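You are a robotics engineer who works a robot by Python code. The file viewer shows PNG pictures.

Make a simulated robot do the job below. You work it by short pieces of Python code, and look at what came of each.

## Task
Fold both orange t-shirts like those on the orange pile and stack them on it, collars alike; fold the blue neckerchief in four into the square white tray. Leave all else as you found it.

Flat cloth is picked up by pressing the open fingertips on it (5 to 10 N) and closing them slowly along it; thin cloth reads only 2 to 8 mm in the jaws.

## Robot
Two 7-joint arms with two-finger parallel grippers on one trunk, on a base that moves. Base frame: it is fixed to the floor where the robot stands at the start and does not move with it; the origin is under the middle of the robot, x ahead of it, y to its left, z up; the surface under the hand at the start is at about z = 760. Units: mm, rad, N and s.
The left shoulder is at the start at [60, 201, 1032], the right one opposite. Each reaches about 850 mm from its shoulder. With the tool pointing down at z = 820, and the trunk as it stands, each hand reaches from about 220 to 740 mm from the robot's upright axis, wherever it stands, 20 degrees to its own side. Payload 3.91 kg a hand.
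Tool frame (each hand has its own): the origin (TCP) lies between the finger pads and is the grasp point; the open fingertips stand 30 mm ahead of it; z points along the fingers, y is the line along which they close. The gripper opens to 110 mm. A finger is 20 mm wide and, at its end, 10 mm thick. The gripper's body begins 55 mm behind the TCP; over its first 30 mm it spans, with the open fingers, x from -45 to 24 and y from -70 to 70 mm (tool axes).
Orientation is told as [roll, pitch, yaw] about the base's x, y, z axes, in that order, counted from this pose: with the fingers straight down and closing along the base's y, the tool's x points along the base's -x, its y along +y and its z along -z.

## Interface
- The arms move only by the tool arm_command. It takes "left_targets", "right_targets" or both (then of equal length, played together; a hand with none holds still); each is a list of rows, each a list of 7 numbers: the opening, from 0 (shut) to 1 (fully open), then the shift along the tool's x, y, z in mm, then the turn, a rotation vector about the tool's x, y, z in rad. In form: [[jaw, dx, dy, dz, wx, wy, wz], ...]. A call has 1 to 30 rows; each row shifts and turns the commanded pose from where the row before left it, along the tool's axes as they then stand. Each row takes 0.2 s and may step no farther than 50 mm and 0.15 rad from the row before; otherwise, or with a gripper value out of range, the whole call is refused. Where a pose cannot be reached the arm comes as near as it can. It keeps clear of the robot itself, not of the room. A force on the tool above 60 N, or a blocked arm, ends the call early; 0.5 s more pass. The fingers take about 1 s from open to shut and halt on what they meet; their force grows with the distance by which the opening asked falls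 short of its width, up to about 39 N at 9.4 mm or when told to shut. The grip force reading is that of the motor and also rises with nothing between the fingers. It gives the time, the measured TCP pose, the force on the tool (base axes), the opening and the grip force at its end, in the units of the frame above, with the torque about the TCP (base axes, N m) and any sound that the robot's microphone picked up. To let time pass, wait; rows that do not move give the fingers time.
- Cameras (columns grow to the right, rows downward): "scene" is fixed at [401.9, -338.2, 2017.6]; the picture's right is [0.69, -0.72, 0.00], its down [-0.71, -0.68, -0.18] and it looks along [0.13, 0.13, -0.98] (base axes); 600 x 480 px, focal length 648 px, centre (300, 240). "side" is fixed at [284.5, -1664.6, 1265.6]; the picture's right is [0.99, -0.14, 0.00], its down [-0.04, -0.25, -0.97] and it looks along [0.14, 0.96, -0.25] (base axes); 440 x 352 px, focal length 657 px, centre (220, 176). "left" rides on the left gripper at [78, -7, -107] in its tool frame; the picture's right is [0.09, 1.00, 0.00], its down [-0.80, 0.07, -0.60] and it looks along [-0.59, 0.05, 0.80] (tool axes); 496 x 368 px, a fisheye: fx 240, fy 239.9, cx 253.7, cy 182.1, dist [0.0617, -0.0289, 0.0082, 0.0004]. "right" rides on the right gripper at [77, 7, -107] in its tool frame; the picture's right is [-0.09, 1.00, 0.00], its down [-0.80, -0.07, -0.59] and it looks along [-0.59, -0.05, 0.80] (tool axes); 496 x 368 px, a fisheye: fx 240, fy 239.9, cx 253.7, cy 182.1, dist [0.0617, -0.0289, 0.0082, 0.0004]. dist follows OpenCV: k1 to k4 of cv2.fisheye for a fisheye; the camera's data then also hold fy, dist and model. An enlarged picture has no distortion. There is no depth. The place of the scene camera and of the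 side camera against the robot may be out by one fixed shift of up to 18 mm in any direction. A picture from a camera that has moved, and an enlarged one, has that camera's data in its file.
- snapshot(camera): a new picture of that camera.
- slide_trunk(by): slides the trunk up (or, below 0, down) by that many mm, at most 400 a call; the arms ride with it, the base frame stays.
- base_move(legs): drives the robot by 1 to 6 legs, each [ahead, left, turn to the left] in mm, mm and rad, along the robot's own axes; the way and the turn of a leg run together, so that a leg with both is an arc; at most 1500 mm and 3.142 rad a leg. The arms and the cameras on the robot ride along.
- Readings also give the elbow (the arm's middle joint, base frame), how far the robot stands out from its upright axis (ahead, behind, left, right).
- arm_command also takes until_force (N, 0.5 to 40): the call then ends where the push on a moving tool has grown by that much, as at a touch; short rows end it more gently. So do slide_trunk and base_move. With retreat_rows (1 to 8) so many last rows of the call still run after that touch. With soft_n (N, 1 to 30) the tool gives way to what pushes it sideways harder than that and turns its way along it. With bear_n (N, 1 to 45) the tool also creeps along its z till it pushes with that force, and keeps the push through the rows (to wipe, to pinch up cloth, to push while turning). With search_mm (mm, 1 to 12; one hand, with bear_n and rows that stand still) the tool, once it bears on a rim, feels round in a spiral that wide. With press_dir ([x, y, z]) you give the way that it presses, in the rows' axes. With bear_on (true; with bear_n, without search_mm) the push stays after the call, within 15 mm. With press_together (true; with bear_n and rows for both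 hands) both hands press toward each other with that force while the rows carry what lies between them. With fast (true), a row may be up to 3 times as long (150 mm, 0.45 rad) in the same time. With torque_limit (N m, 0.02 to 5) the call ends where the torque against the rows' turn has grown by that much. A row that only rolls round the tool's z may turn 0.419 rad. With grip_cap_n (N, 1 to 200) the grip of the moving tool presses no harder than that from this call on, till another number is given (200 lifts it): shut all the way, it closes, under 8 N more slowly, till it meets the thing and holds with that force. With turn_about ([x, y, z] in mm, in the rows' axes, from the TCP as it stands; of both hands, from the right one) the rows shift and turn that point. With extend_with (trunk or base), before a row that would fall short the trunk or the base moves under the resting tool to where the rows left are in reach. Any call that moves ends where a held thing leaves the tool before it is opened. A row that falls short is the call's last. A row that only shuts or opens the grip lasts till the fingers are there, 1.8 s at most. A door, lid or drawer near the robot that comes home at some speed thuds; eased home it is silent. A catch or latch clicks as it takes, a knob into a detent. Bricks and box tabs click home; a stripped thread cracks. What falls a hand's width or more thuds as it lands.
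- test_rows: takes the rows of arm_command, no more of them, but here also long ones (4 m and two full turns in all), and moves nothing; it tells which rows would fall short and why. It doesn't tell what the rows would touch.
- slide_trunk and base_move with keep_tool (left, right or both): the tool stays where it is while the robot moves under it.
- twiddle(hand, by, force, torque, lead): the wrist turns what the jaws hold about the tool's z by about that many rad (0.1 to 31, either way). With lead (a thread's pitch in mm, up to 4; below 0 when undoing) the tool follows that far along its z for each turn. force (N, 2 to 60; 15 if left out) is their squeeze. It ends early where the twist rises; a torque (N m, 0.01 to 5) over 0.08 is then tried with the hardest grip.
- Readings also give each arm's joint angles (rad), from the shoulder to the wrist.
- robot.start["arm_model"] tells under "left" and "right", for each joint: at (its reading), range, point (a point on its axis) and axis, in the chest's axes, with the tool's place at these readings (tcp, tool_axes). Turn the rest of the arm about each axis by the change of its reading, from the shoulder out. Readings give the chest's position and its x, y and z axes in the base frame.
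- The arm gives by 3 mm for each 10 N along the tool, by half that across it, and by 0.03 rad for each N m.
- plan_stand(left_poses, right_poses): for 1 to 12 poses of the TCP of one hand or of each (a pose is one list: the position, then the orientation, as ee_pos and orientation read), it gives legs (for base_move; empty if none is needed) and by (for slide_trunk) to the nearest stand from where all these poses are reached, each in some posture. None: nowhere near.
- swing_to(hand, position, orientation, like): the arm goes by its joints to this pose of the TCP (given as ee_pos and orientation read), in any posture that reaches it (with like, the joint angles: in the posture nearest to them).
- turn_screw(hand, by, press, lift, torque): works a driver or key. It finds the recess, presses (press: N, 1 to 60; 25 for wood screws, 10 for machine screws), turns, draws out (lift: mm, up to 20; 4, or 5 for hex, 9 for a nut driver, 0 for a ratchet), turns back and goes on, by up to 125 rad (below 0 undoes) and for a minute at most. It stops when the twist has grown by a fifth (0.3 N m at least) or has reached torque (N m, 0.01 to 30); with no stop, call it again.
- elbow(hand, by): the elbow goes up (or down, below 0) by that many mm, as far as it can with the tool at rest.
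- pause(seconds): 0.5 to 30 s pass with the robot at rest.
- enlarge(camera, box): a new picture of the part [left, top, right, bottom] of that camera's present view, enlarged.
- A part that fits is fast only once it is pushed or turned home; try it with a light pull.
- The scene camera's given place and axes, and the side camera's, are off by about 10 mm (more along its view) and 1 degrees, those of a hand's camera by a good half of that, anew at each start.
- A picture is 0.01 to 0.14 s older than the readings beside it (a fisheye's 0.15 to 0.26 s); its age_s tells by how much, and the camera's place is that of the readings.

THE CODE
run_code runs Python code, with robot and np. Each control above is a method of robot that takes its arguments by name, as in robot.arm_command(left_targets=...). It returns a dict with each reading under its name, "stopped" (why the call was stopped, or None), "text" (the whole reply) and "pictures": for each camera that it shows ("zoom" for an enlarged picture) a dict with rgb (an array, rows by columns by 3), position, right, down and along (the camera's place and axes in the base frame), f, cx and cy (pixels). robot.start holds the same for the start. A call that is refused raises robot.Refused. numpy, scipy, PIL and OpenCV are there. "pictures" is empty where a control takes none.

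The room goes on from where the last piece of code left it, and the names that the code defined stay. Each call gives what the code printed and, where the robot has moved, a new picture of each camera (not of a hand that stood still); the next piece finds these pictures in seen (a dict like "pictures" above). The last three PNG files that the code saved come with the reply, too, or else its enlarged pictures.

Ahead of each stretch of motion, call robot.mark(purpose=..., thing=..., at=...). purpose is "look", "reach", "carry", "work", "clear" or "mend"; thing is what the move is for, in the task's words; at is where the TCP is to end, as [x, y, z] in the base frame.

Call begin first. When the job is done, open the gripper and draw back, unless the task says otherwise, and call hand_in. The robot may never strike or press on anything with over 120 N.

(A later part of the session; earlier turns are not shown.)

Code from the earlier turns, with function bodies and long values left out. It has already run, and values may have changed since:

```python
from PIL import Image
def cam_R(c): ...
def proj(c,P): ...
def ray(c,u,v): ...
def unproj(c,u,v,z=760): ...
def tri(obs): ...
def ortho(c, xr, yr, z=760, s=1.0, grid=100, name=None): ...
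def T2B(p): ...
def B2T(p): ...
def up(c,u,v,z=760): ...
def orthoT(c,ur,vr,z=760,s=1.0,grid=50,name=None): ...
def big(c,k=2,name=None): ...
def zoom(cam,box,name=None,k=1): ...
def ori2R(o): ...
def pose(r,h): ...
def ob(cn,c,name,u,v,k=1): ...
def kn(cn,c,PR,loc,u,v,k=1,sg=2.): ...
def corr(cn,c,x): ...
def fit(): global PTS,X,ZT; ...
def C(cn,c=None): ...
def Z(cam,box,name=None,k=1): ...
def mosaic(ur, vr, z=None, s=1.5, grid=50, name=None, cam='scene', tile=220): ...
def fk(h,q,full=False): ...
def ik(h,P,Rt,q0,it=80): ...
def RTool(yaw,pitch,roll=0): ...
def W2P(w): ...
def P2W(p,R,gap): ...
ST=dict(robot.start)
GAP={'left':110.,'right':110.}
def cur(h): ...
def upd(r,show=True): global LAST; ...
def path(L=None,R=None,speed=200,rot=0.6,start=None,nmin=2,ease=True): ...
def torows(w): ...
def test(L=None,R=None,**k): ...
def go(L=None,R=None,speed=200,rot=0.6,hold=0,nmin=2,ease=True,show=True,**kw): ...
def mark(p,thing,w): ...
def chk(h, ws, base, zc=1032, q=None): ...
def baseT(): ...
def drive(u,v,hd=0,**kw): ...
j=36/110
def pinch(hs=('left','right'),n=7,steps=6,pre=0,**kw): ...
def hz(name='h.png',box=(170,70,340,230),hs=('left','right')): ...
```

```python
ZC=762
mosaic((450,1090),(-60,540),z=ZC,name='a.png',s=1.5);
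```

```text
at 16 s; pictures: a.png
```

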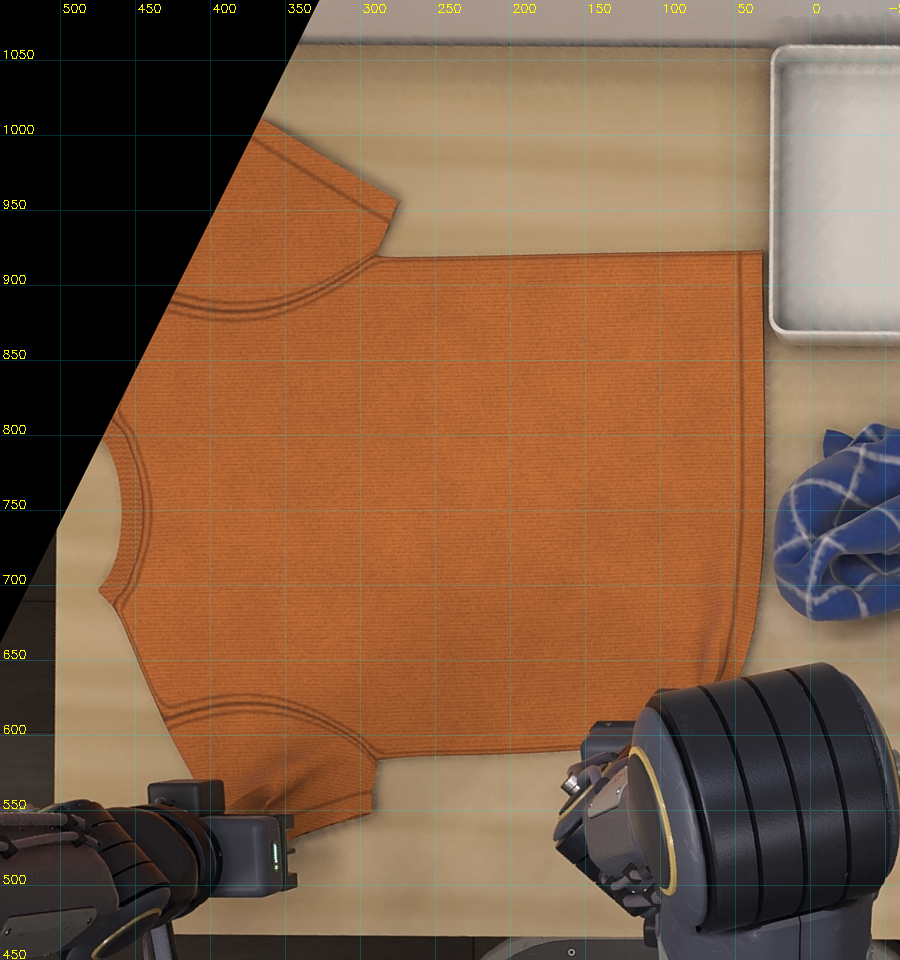

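```python
L=[[548,361,55,0,4,0,0],[598,360,104,0,-3,0,0],[663,359,124,0,-10,0,0],[730,359,96,0,-18,0,0],[780,359,38,0,-24,0,0]]
R=[[618,64,32,0,12,0,0],[640,64,52,0,0,0,0],[668,64,60,0,-12,0,0],[694,64,50,0,-26,0,0],[712,64,32,0,-36,0,0]]
r=test(L,R,speed=130)
if 'every row' in r['text']:
    mark('work','flat orange t-shirt: fold near side',L[-1])
    go(L,R,speed=130)
    mosaic((450,1090),(-60,540),z=ZC,name='a.png',s=1.5); zoom('side',[230,130,420,260],'b.png',2)
```

```text
15 rows: every row is in reach
t 19.5 stopped None base [279.6, 98.6, -0.331] chest z 1031.9
  left [780.2 359.6  35.9   0.  -24.2  -0. ] gap 3.1 F [-0.3 -0.7  0.1] grip 38.8 q [-0.06  1.18 -0.06  0.92 -0.25  1.48  0.18]
  right [712.9  63.5  29.5  -0.3 -36.3   0. ] gap 3.4 F [-0.   0.7  0.1] grip 36.4 q [ 0.04  1.23  0.28  1.04 -0.44  1.61  0.43]
   ["left joints allow a turn about the tool's z of: [3.491, -3.142]", "right joints allow a turn about the tool's z of: [3.316, -3.665]"]
at 20 s; pictures: scene, right, left, side, a.png, b.png
```

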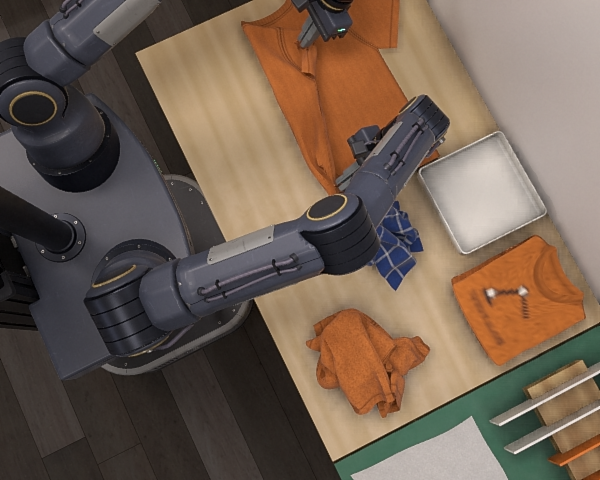

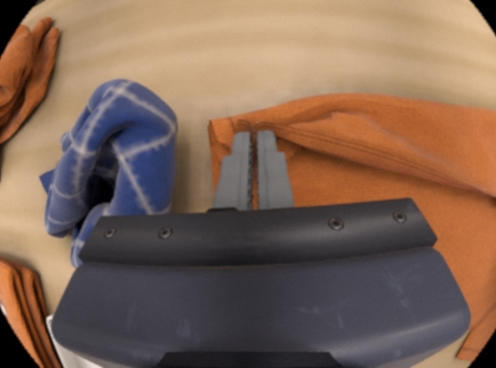

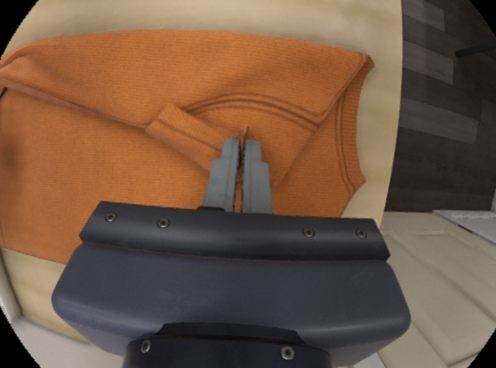

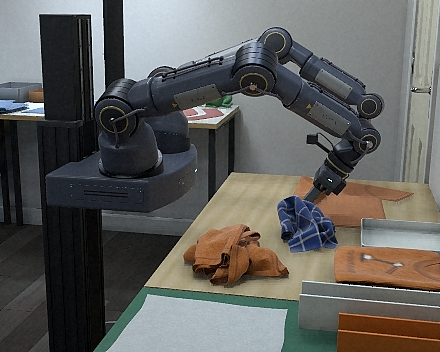

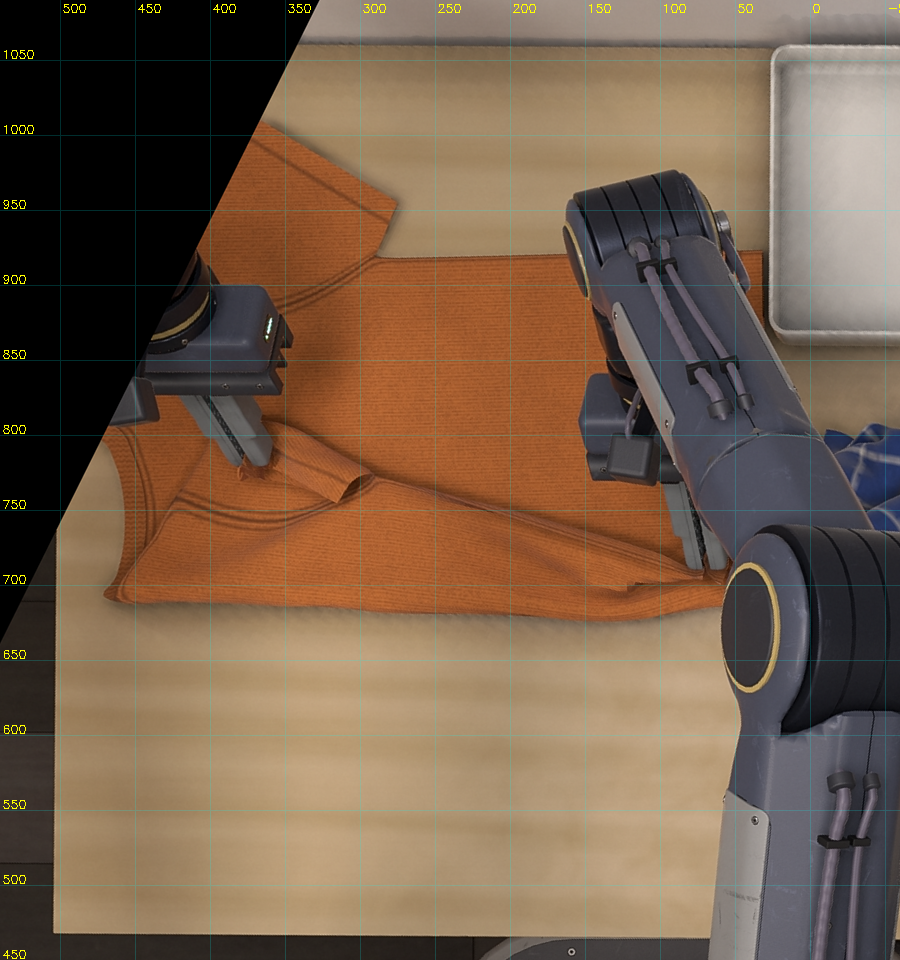

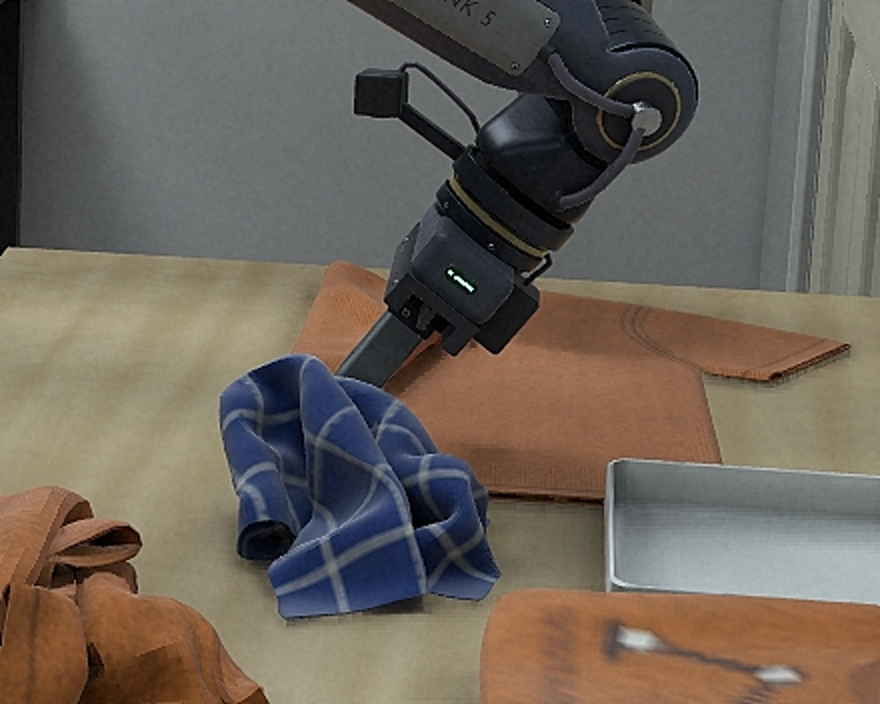

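```python
L=[[752,359,22,0,-32,0,0]];R=[[708,62,21,0,-42,0,0]]
mark('work','flat orange t-shirt: fold near side',L[-1])
go(L,R,speed=80)
mosaic((550,1050),(-30,520),z=ZC+8,name='a.png',s=1.7); hz(box=(100,20,400,240))
```

```text
t 21.9 stopped None base [279.6, 98.6, -0.331] chest z 1031.9
  left [751.1 358.3  22.    0.2 -31.7   0.4] gap 3.1 F [ 0.2 -0.3  0.6] grip 38.9 q [-0.05  1.23 -0.07  0.92 -0.24  1.57  0.18]
  right [708.4  62.   21.1   0.2 -41.7   0.2] gap 3.4 F [-0.1  1.2  0.4] grip 35.5 q [ 0.04  1.31  0.27  0.94 -0.43  1.71  0.39]
   ["left joints allow a turn about the tool's z of: [3.491, -3.142]", "right joints allow a turn about the tool's z of: [3.142, -3.665]"]
at 22 s; pictures: scene, right, left, side, a.png, h.png
```

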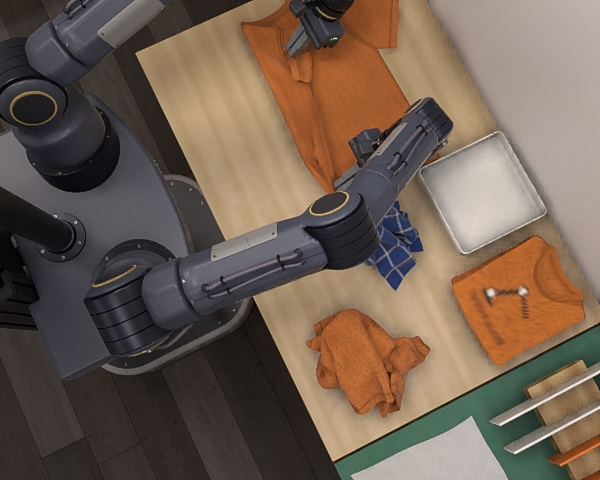

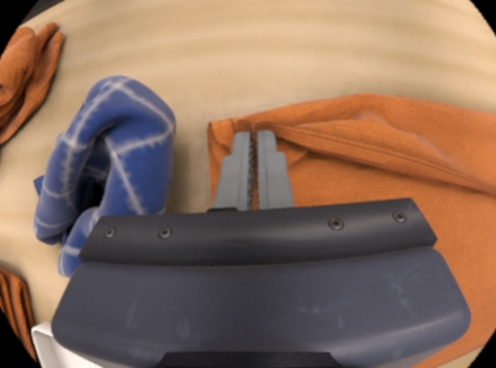

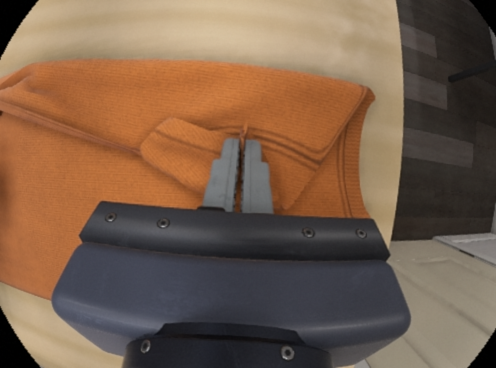

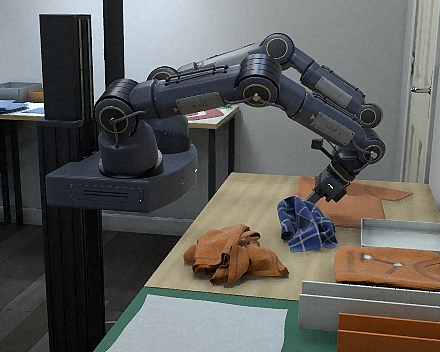

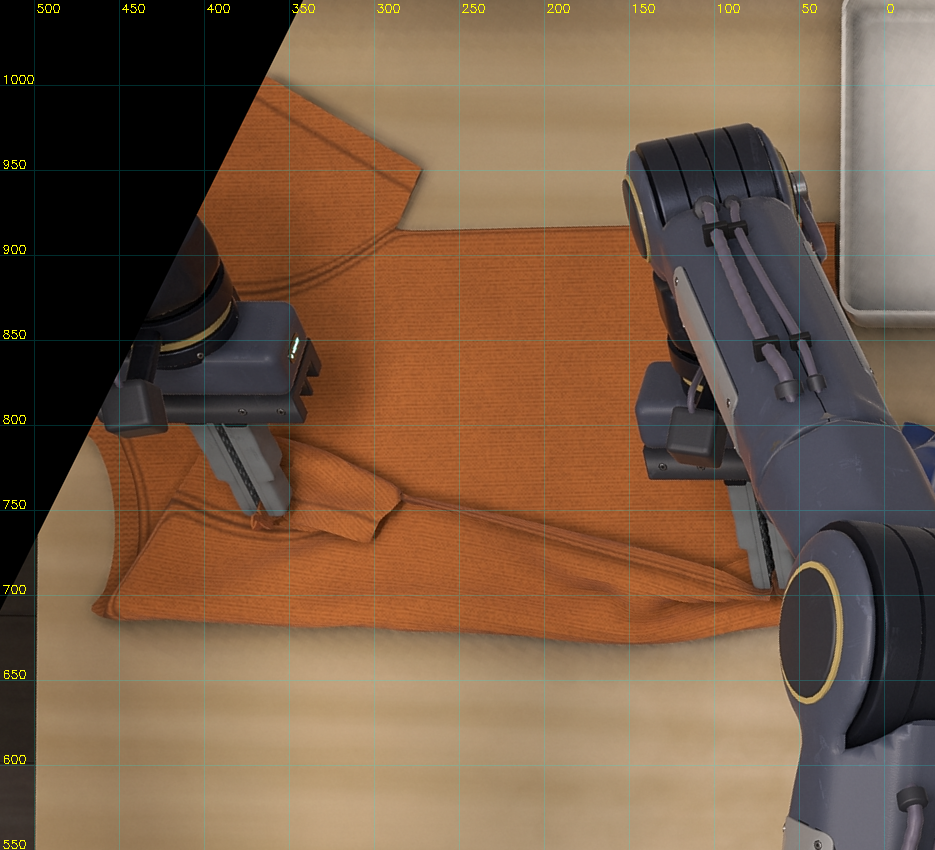

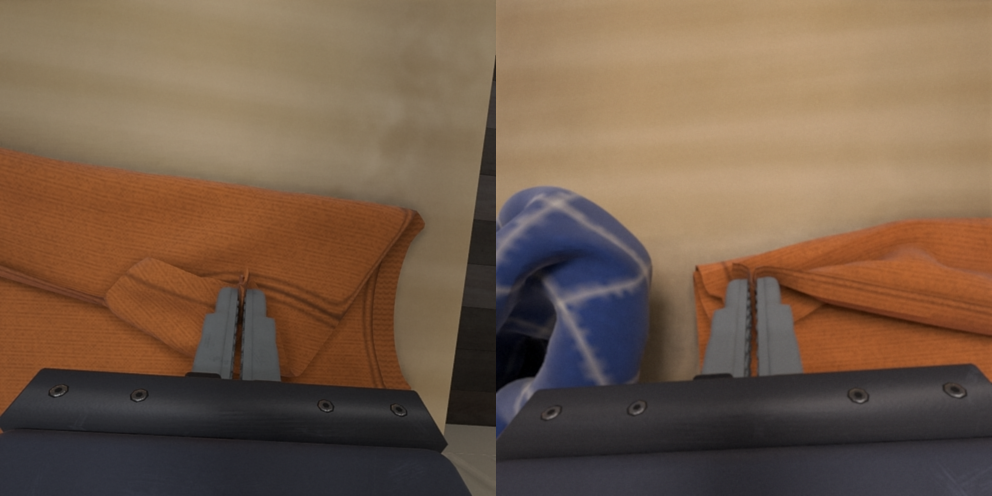

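```python
L=[[725,359,80,0,-26,0,0],[665,359,116,0,-22,0,0],[606,359,106,0,-22,0,0],[655,359,110,0,-30,0,0],[705,359,84,0,-37,0,0],[742,359,34,0,-42,0,0]]
R=[[690,62,44,0,-38,0,0],[660,62,52,0,-32,0,0],[632,62,44,0,-30,0,0],[655,62,50,0,-40,0,0],[682,62,42,0,-48,0,0],[700,62,26,0,-54,0,0]]
r=test(L,R,speed=130)
if 'every row' in r['text']:
    mark('mend','flat orange t-shirt: near fold',L[-1])
    go(L,R,speed=130)
    mosaic((550,1050),(-30,520),z=ZC+8,name='a.png',s=1.7); hz(box=(100,20,400,240))
```

```text
16 rows: every row is in reach
t 25.5 stopped None base [279.6, 98.6, -0.331] chest z 1032.6
  left [741.9 360.   34.2  -0.2 -42.2  -0.2] gap 3.1 F [-0.3 -0.4  0.4] grip 39.5 q [-0.03  1.34 -0.08  0.72 -0.2   1.83  0.14]
  right [699.3  62.   25.8  -0.3 -54.2  -0.4] gap 3.4 F [-0.5  0.7 -0.1] grip 35.7 q [ 0.03  1.46  0.26  0.71 -0.38  1.98  0.36]
   ["left joints allow a turn about the tool's z of: [3.316, -3.142]", "right joints allow a turn about the tool's z of: [2.967, -3.316]"]
at 26 s; pictures: scene, right, left, side, a.png, h.png
```

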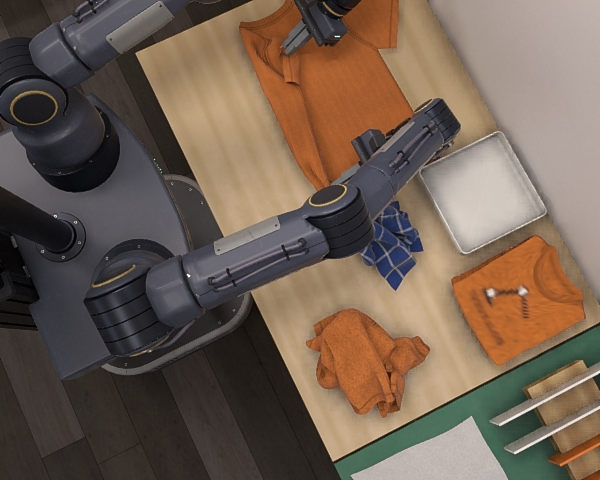

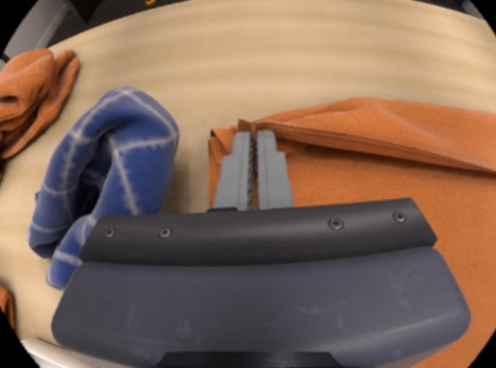

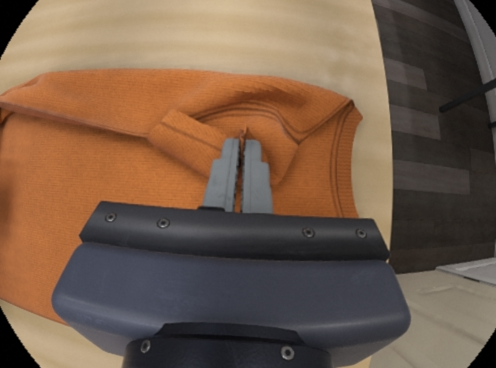

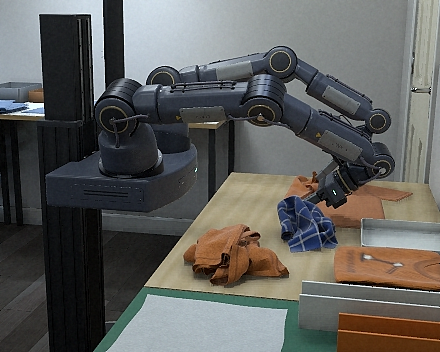

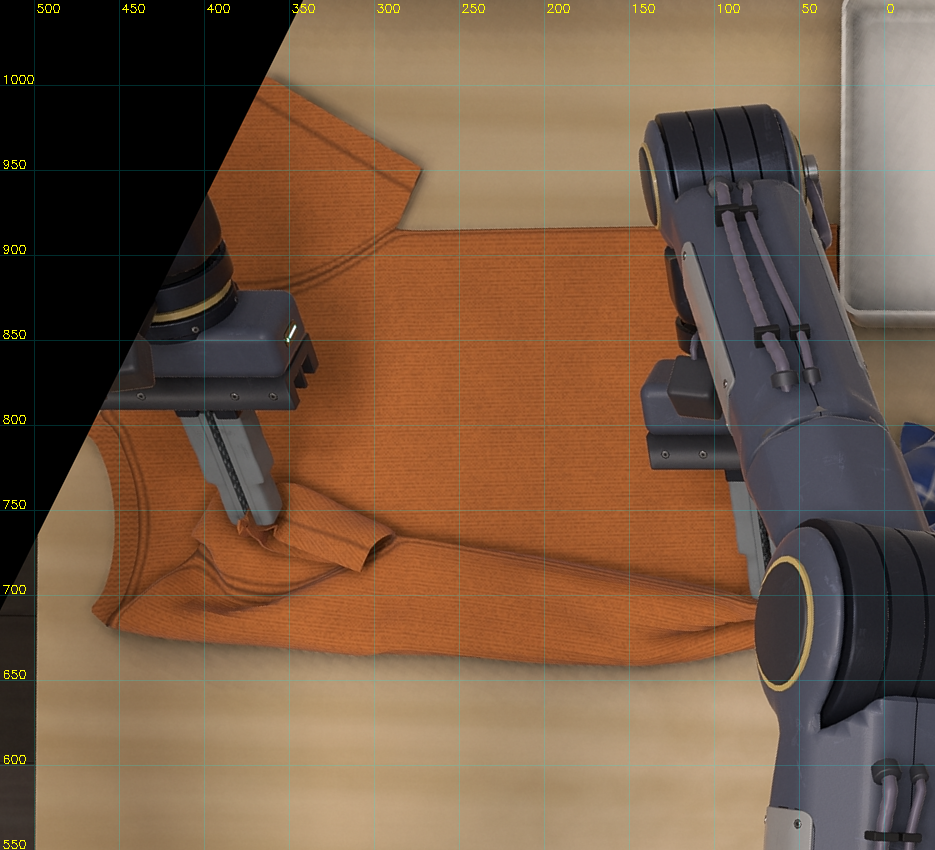

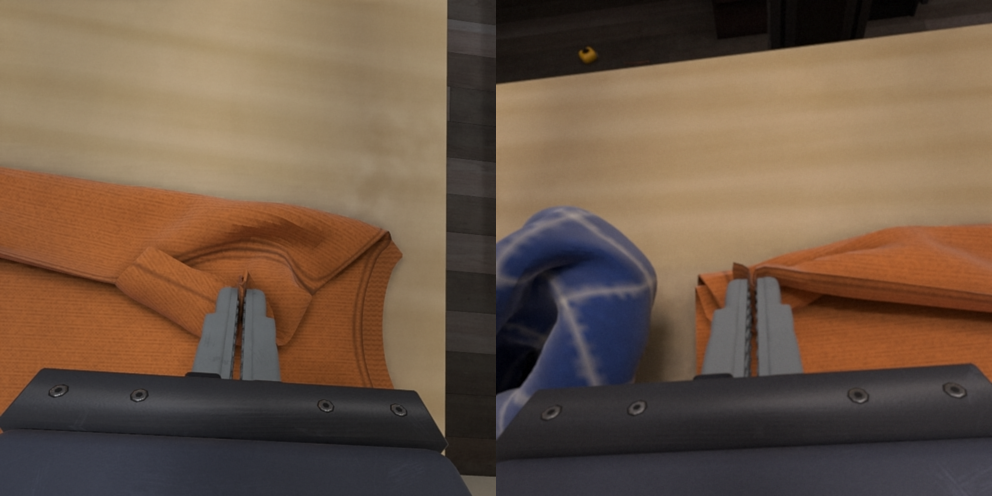

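```python
mark('clear','flat orange t-shirt',[800,362,90,0,-10,0,40])
L=[[748,364,28,0,-42,0,0],[750,364,28,0,-42,0,40],[775,364,55,0,-32,0,40],[810,362,95,0,-8,0,40]]
R=[[704,60,21,0,-53,0,0],[706,60,21,0,-53,0,40],[735,64,48,0,-40,0,40],[790,72,95,0,-10,0,40]]
go(L[:2],R[:2],speed=100,hold=2,show=False)
go(L[2:],R[2:],speed=180)
mosaic((550,1050),(-30,520),z=ZC+4,name='a.png',s=1.7); hz(box=(100,20,400,240))
```

```text
t 29.7 stopped None base [279.6, 98.6, -0.331] chest z 1031.8
  left [810.  362.1  95.6  -0.1  -7.9  -0.1] gap 40.1 F [ 0.1  0.  -0.2] grip 0.0 q [-0.12  0.96 -0.09  1.13 -0.28  1.24  0.2 ]
  right [789.3  72.2  95.    0.1 -10.   -0.1] gap 40.5 F [-0.4 -0.1 -0.5] grip 0.0 q [-0.04  1.    0.29  1.16 -0.56  1.32  0.48]
   ["left joints allow a turn about the tool's z of: [3.491, -3.316]", "right joints allow a turn about the tool's z of: [3.316, -3.665]"]
at 30 s; pictures: scene, right, left, side, a.png, h.png
```

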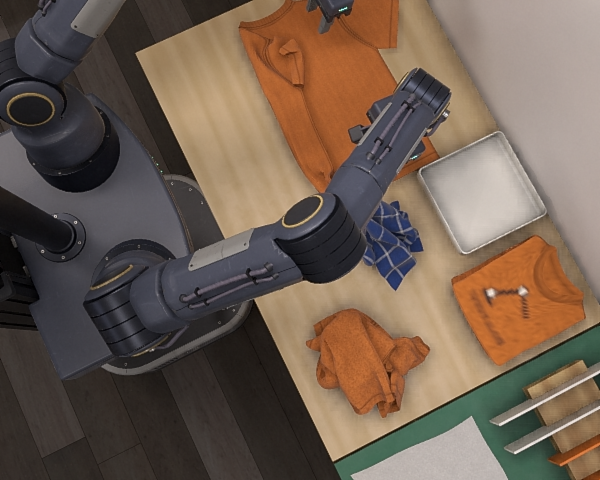

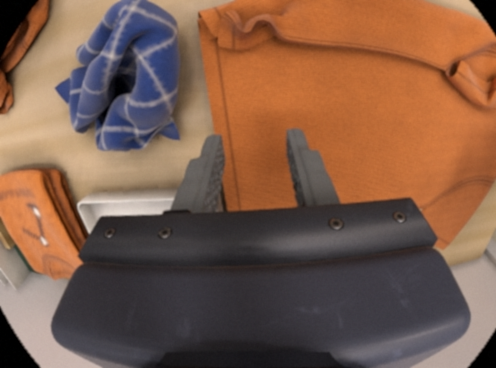

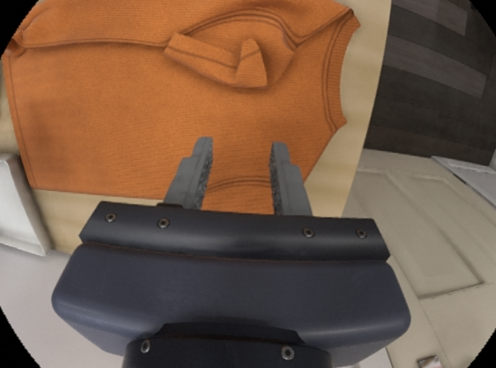

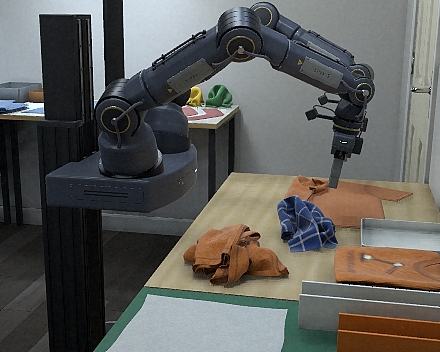

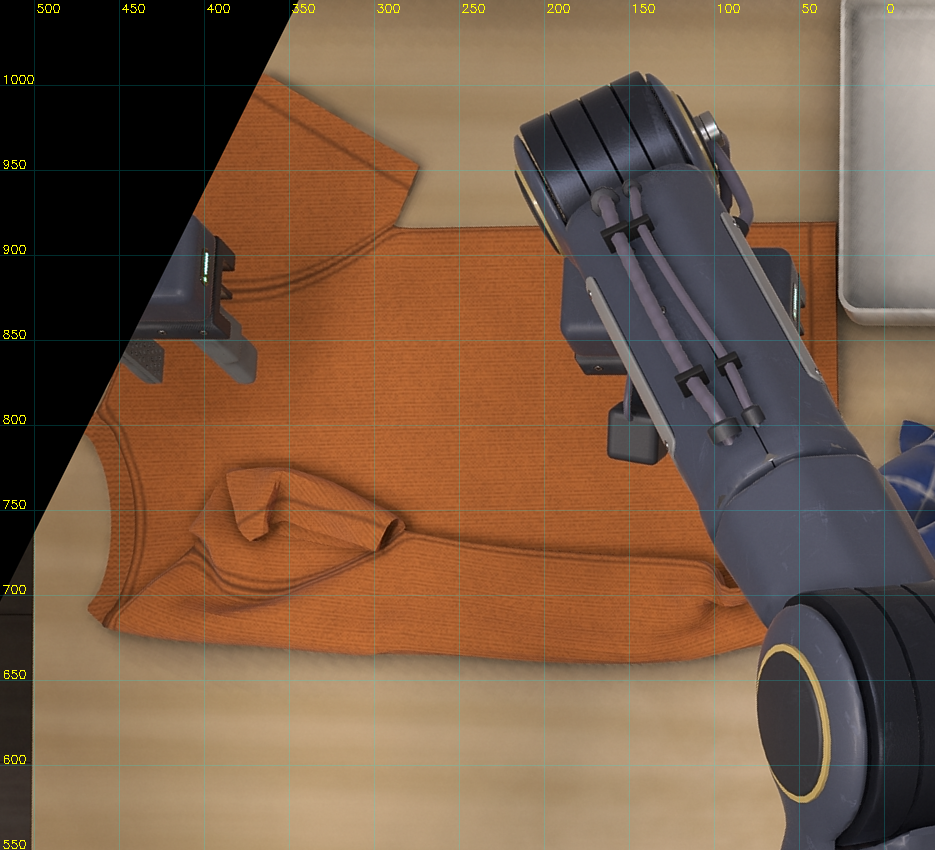

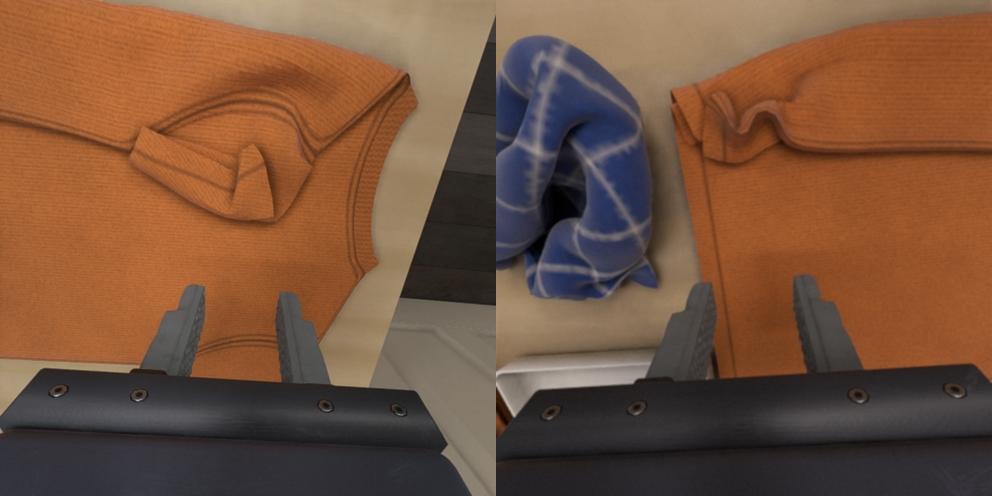

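```python
sdz=Z('side',[270,160,350,224],'a.png',2.2)
lz=Z('left',[150,0,320,110],'b.png',2)
rz=Z('right',[180,0,330,90],'c.png',2)
for h in (0,10,20,30,40): print(h,(proj(sdz,T2B([740,370,760+h]))*2.2).round())
```

```text
0 [558. 331.]
10 [559. 290.]
20 [561. 250.]
30 [563. 209.]
40 [565. 168.]
at 30 s; pictures: a.png, b.png, c.png
```

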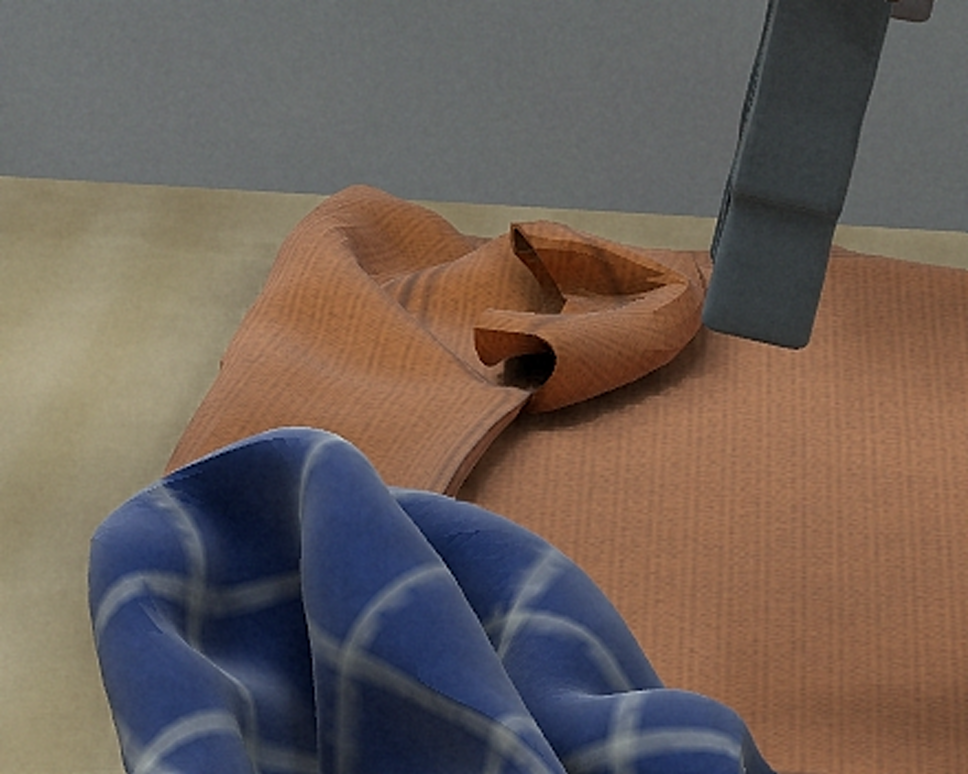

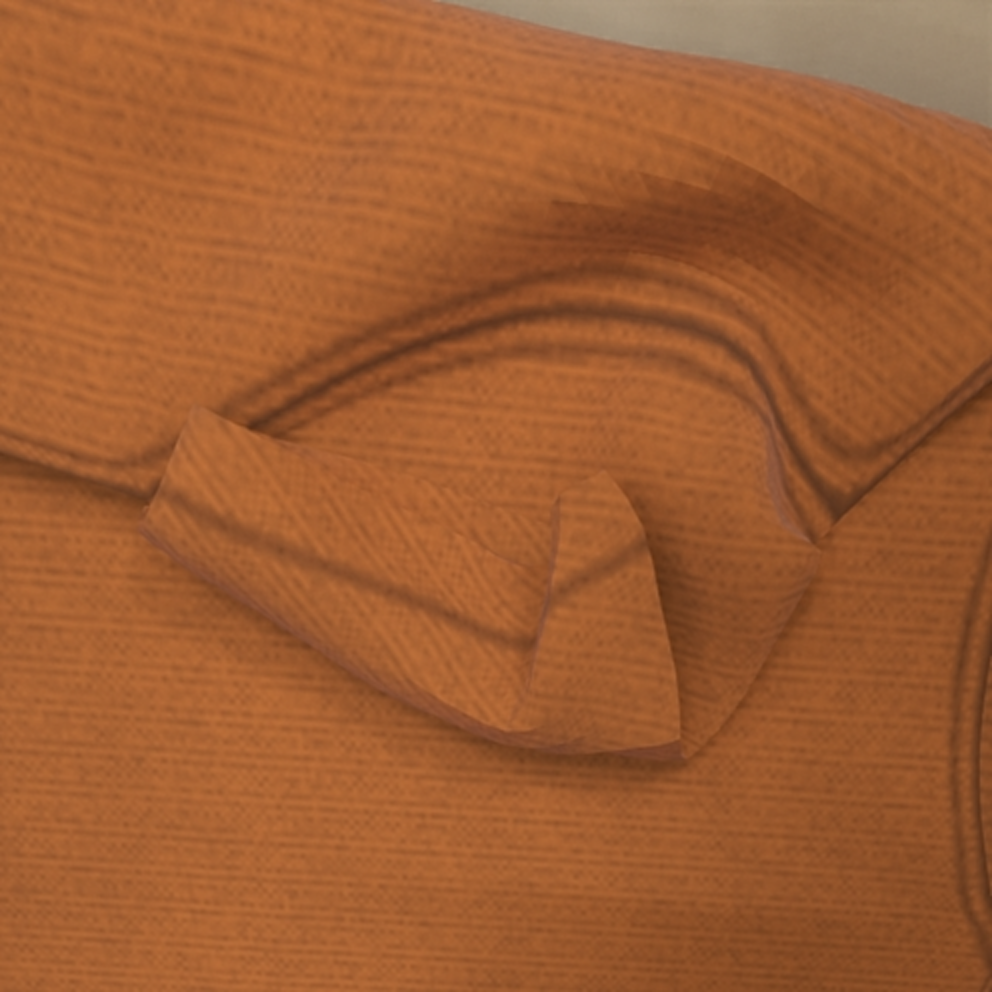

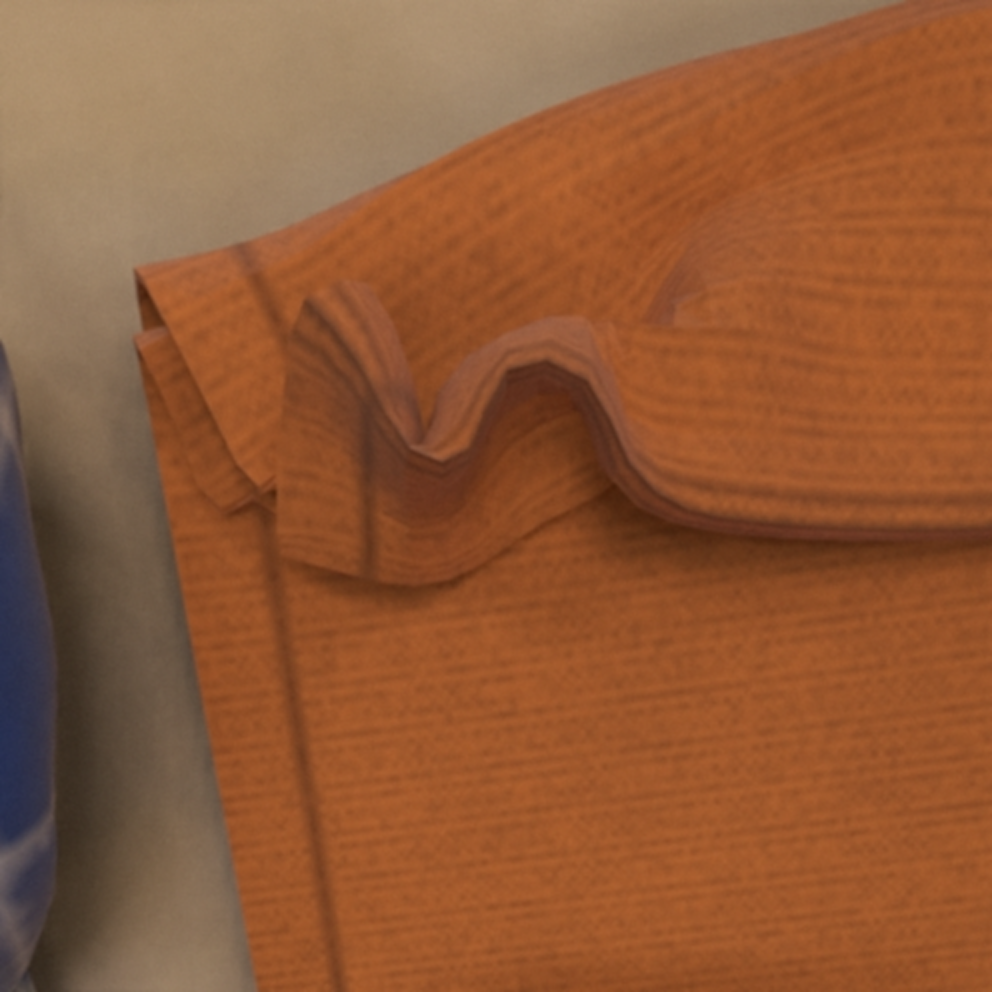

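```python
ZT_PRIOR=[760,0.6]
import io,contextlib
with contextlib.redirect_stdout(io.StringIO()): fit()
print(ZT,X.round(3)[:27]); ZT=760.
rz=Z('right',[180,0,330,90]); lz=Z('left',[150,0,320,110])
for n,(a,b,h) in dict(corner=(345,285,22),valley=(428,455,20),peak2=(560,320,24),hairpin=(400,585,8),foldend=(135,270,9),hem=(245,990,2),edge=(900,535,6),fold=(600,95,10)).items(): print(n,up(rz,a/2,b/2,760+h).round())
for n,(a,b,h) in dict(tip=(600,472,27),cuf=(200,408,17),hair=(680,758,18),seam=(600,310,8),sh=(840,510,6),pit=(150,490,6)).items(): print(n,up(lz,a/2,b/2,760+h).round())
test(L=[[750,362,75,-55,0,2,15],[704,362,40,-90,0,3,0],[707,362,8,-90,0,3,0]],R=[[725,75,75,45,0,-2,15],[676,74,40,72,0,-3,0],[679,73,8,72,0,-3,0]])
```

```text
759.7317902905835 [ -3.848  -2.6     5.89   -0.02    0.011  -0.009   0.983   2.069   1.352   0.007   0.001  -0.009   6.786   2.494 -10.386  -0.003   0.003   0.     -1.531   5.186   1.548
  -0.002  -0.     -0.001   0.815   9.189  -5.181]
corner [688.  60. 782.]
valley [708.  69. 780.]
peak2 [695.  88. 784.]
hairpin [722.  62. 768.]
foldend [681.  29. 769.]
hem [783.  26. 762.]
edge [722. 140. 766.]
fold [668.  96. 770.]
tip [729. 361. 787.]
cuf [725. 293. 777.]
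hair [773. 381. 778.]
seam [704. 360. 768.]
sh [729. 407. 766.]
pit [737. 279. 766.]
16 rows: every row is in reach
at 30 s; pictures: scene, side, 085_zoom.png, 086_zoom.png
```

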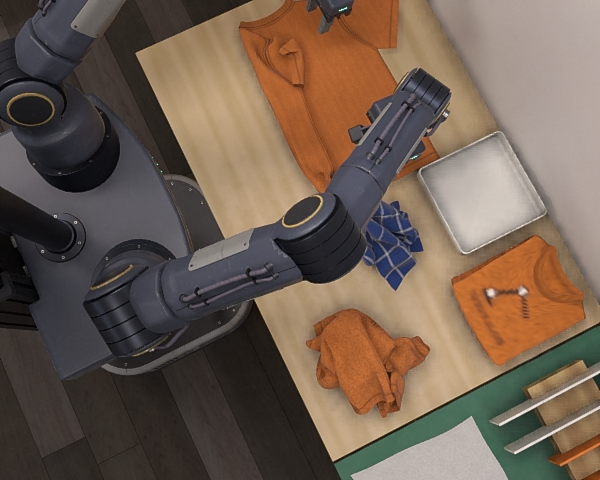

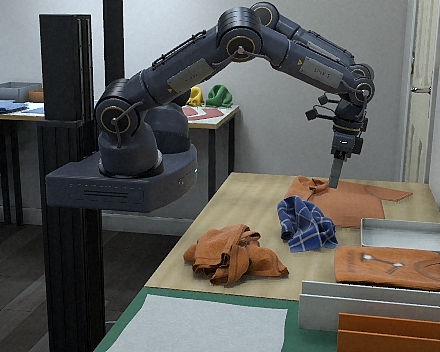

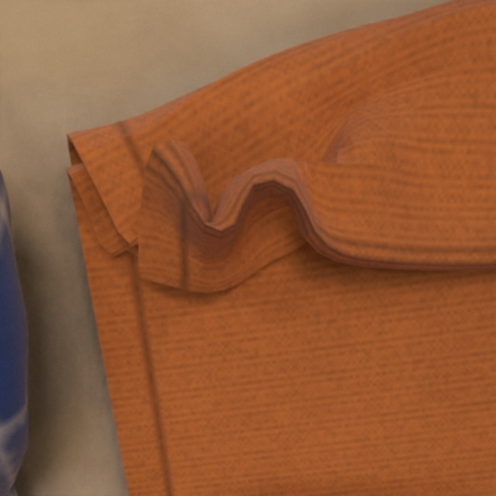

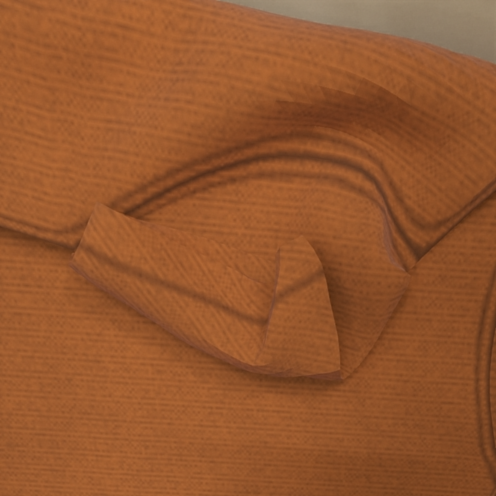

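```python
L=[[745,362,78,-55,0,2,15],[694,362,45,-88,0,3.5,0],[700,362,22,-90,0,3.5,0],[708,362,7,-90,0,3.5,0]]
R=[[710,70,75,48,0,-2,15],[657,66,40,78,0,-3.5,0],[670,63,19,80,0,-3.5,0],[683,61,7,80,0,-3.5,0]]
mark('mend','flat orange t-shirt: smooth the near flap',L[-1])
go(L,R,speed=180,rot=0.7)
hz(box=(130,50,370,230))
```

```text
t 32.9 stopped None base [279.6, 98.6, -0.331] chest z 1031.6
  left [707.4 362.6   6.1 -90.1  -0.3   3.5] gap 0.0 F [-0.3 -0.3  0.7] grip 30.4 q [ 0.05  0.81  0.11  1.82 -0.81  0.62 -0.86]
  right [682.2  60.7   7.1  79.8   0.1  -3.5] gap 0.0 F [-0.3 -0.2 -0.1] grip 27.6 q [ 0.12  0.87  0.38  1.89 -1.09  0.75 -0.33]
   ["left joints allow a turn about the tool's z of: [2.443, -5.411]", "right joints allow a turn about the tool's z of: [5.061, -2.793]"]
at 33 s; pictures: scene, right, left, side, h.png
```

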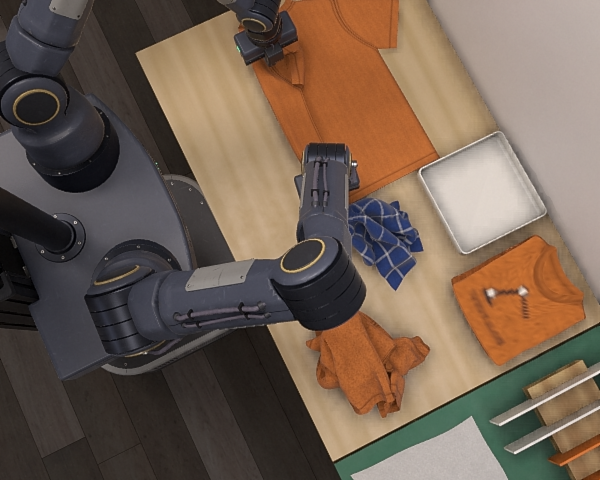

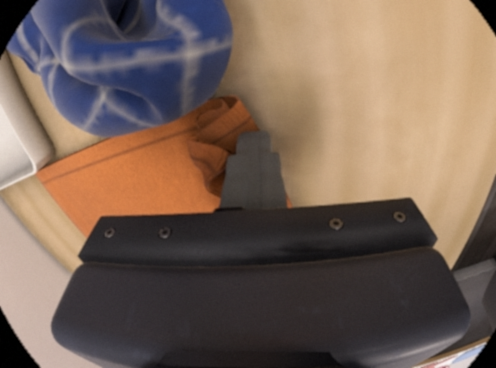

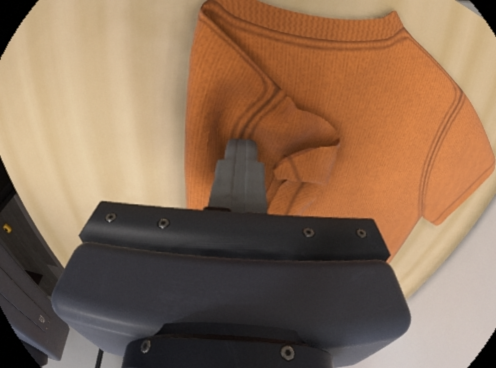

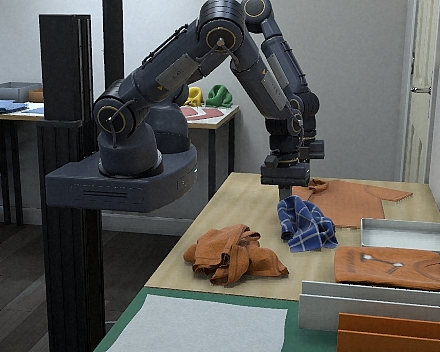

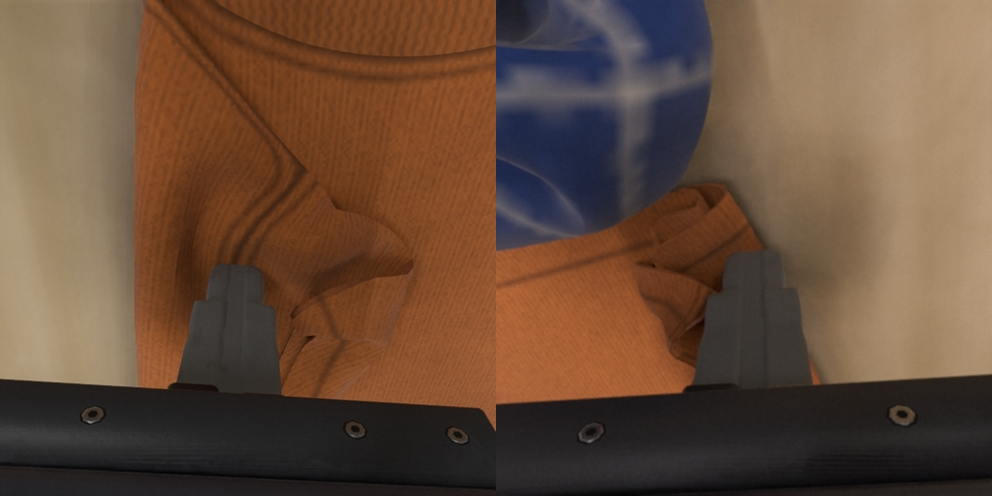

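```python
def spread(spec,n=2.5,N=9,pre=3):
    # spec: hand -> (final gap, sign of the tool y along which the moving finger goes)
    rows={}
    for h,(g,sg) in spec.items():
        g0=GAP[h]; gs=np.linspace(g0,g,N+1)[1:]; dy=sg*(g-g0)/2/N
        rr=[[g0/110,0,0,0,0,0,0]]*pre+[[float(gs[min(i,N-1)]/110),0,float(dy) if i>0 else 0.3*sg,0,0,0,0] for i in range(N+1)]
        rows[h+'_targets']=rr
    r=robot.arm_command(**rows,bear_n=n)
    for h in spec: GAP[h]=spec[h][0]
    return upd(r)
spread({'left':(108,1),'right':(72,-1)})
hz(box=(100,20,400,240)); mosaic((550,1050),(-30,520),z=ZC+4,name='a.png',s=1.7);
```

```text
t 36.5 stopped None base [279.6, 98.6, -0.331] chest z 1031.5
  left [761.4 362.4   8.5 -89.7  -0.    3.4] gap 108.1 F [-0.5 -0.7  1.3] grip 0.2 q [ 0.08  0.9   0.16  1.6  -0.75  0.74 -0.98]
  right [718.2  54.8   2.9  79.9   0.2  -3.3] gap 72.4 F [-2.   1.1  2.2] grip 0.1 q [ 0.15  0.92  0.39  1.75 -1.04  0.8  -0.45]
   ["left joints allow a turn about the tool's z of: [2.269, -5.236]", "right joints allow a turn about the tool's z of: [5.061, -2.618]"]
at 37 s; pictures: scene, right, left, side, h.png, a.png
```

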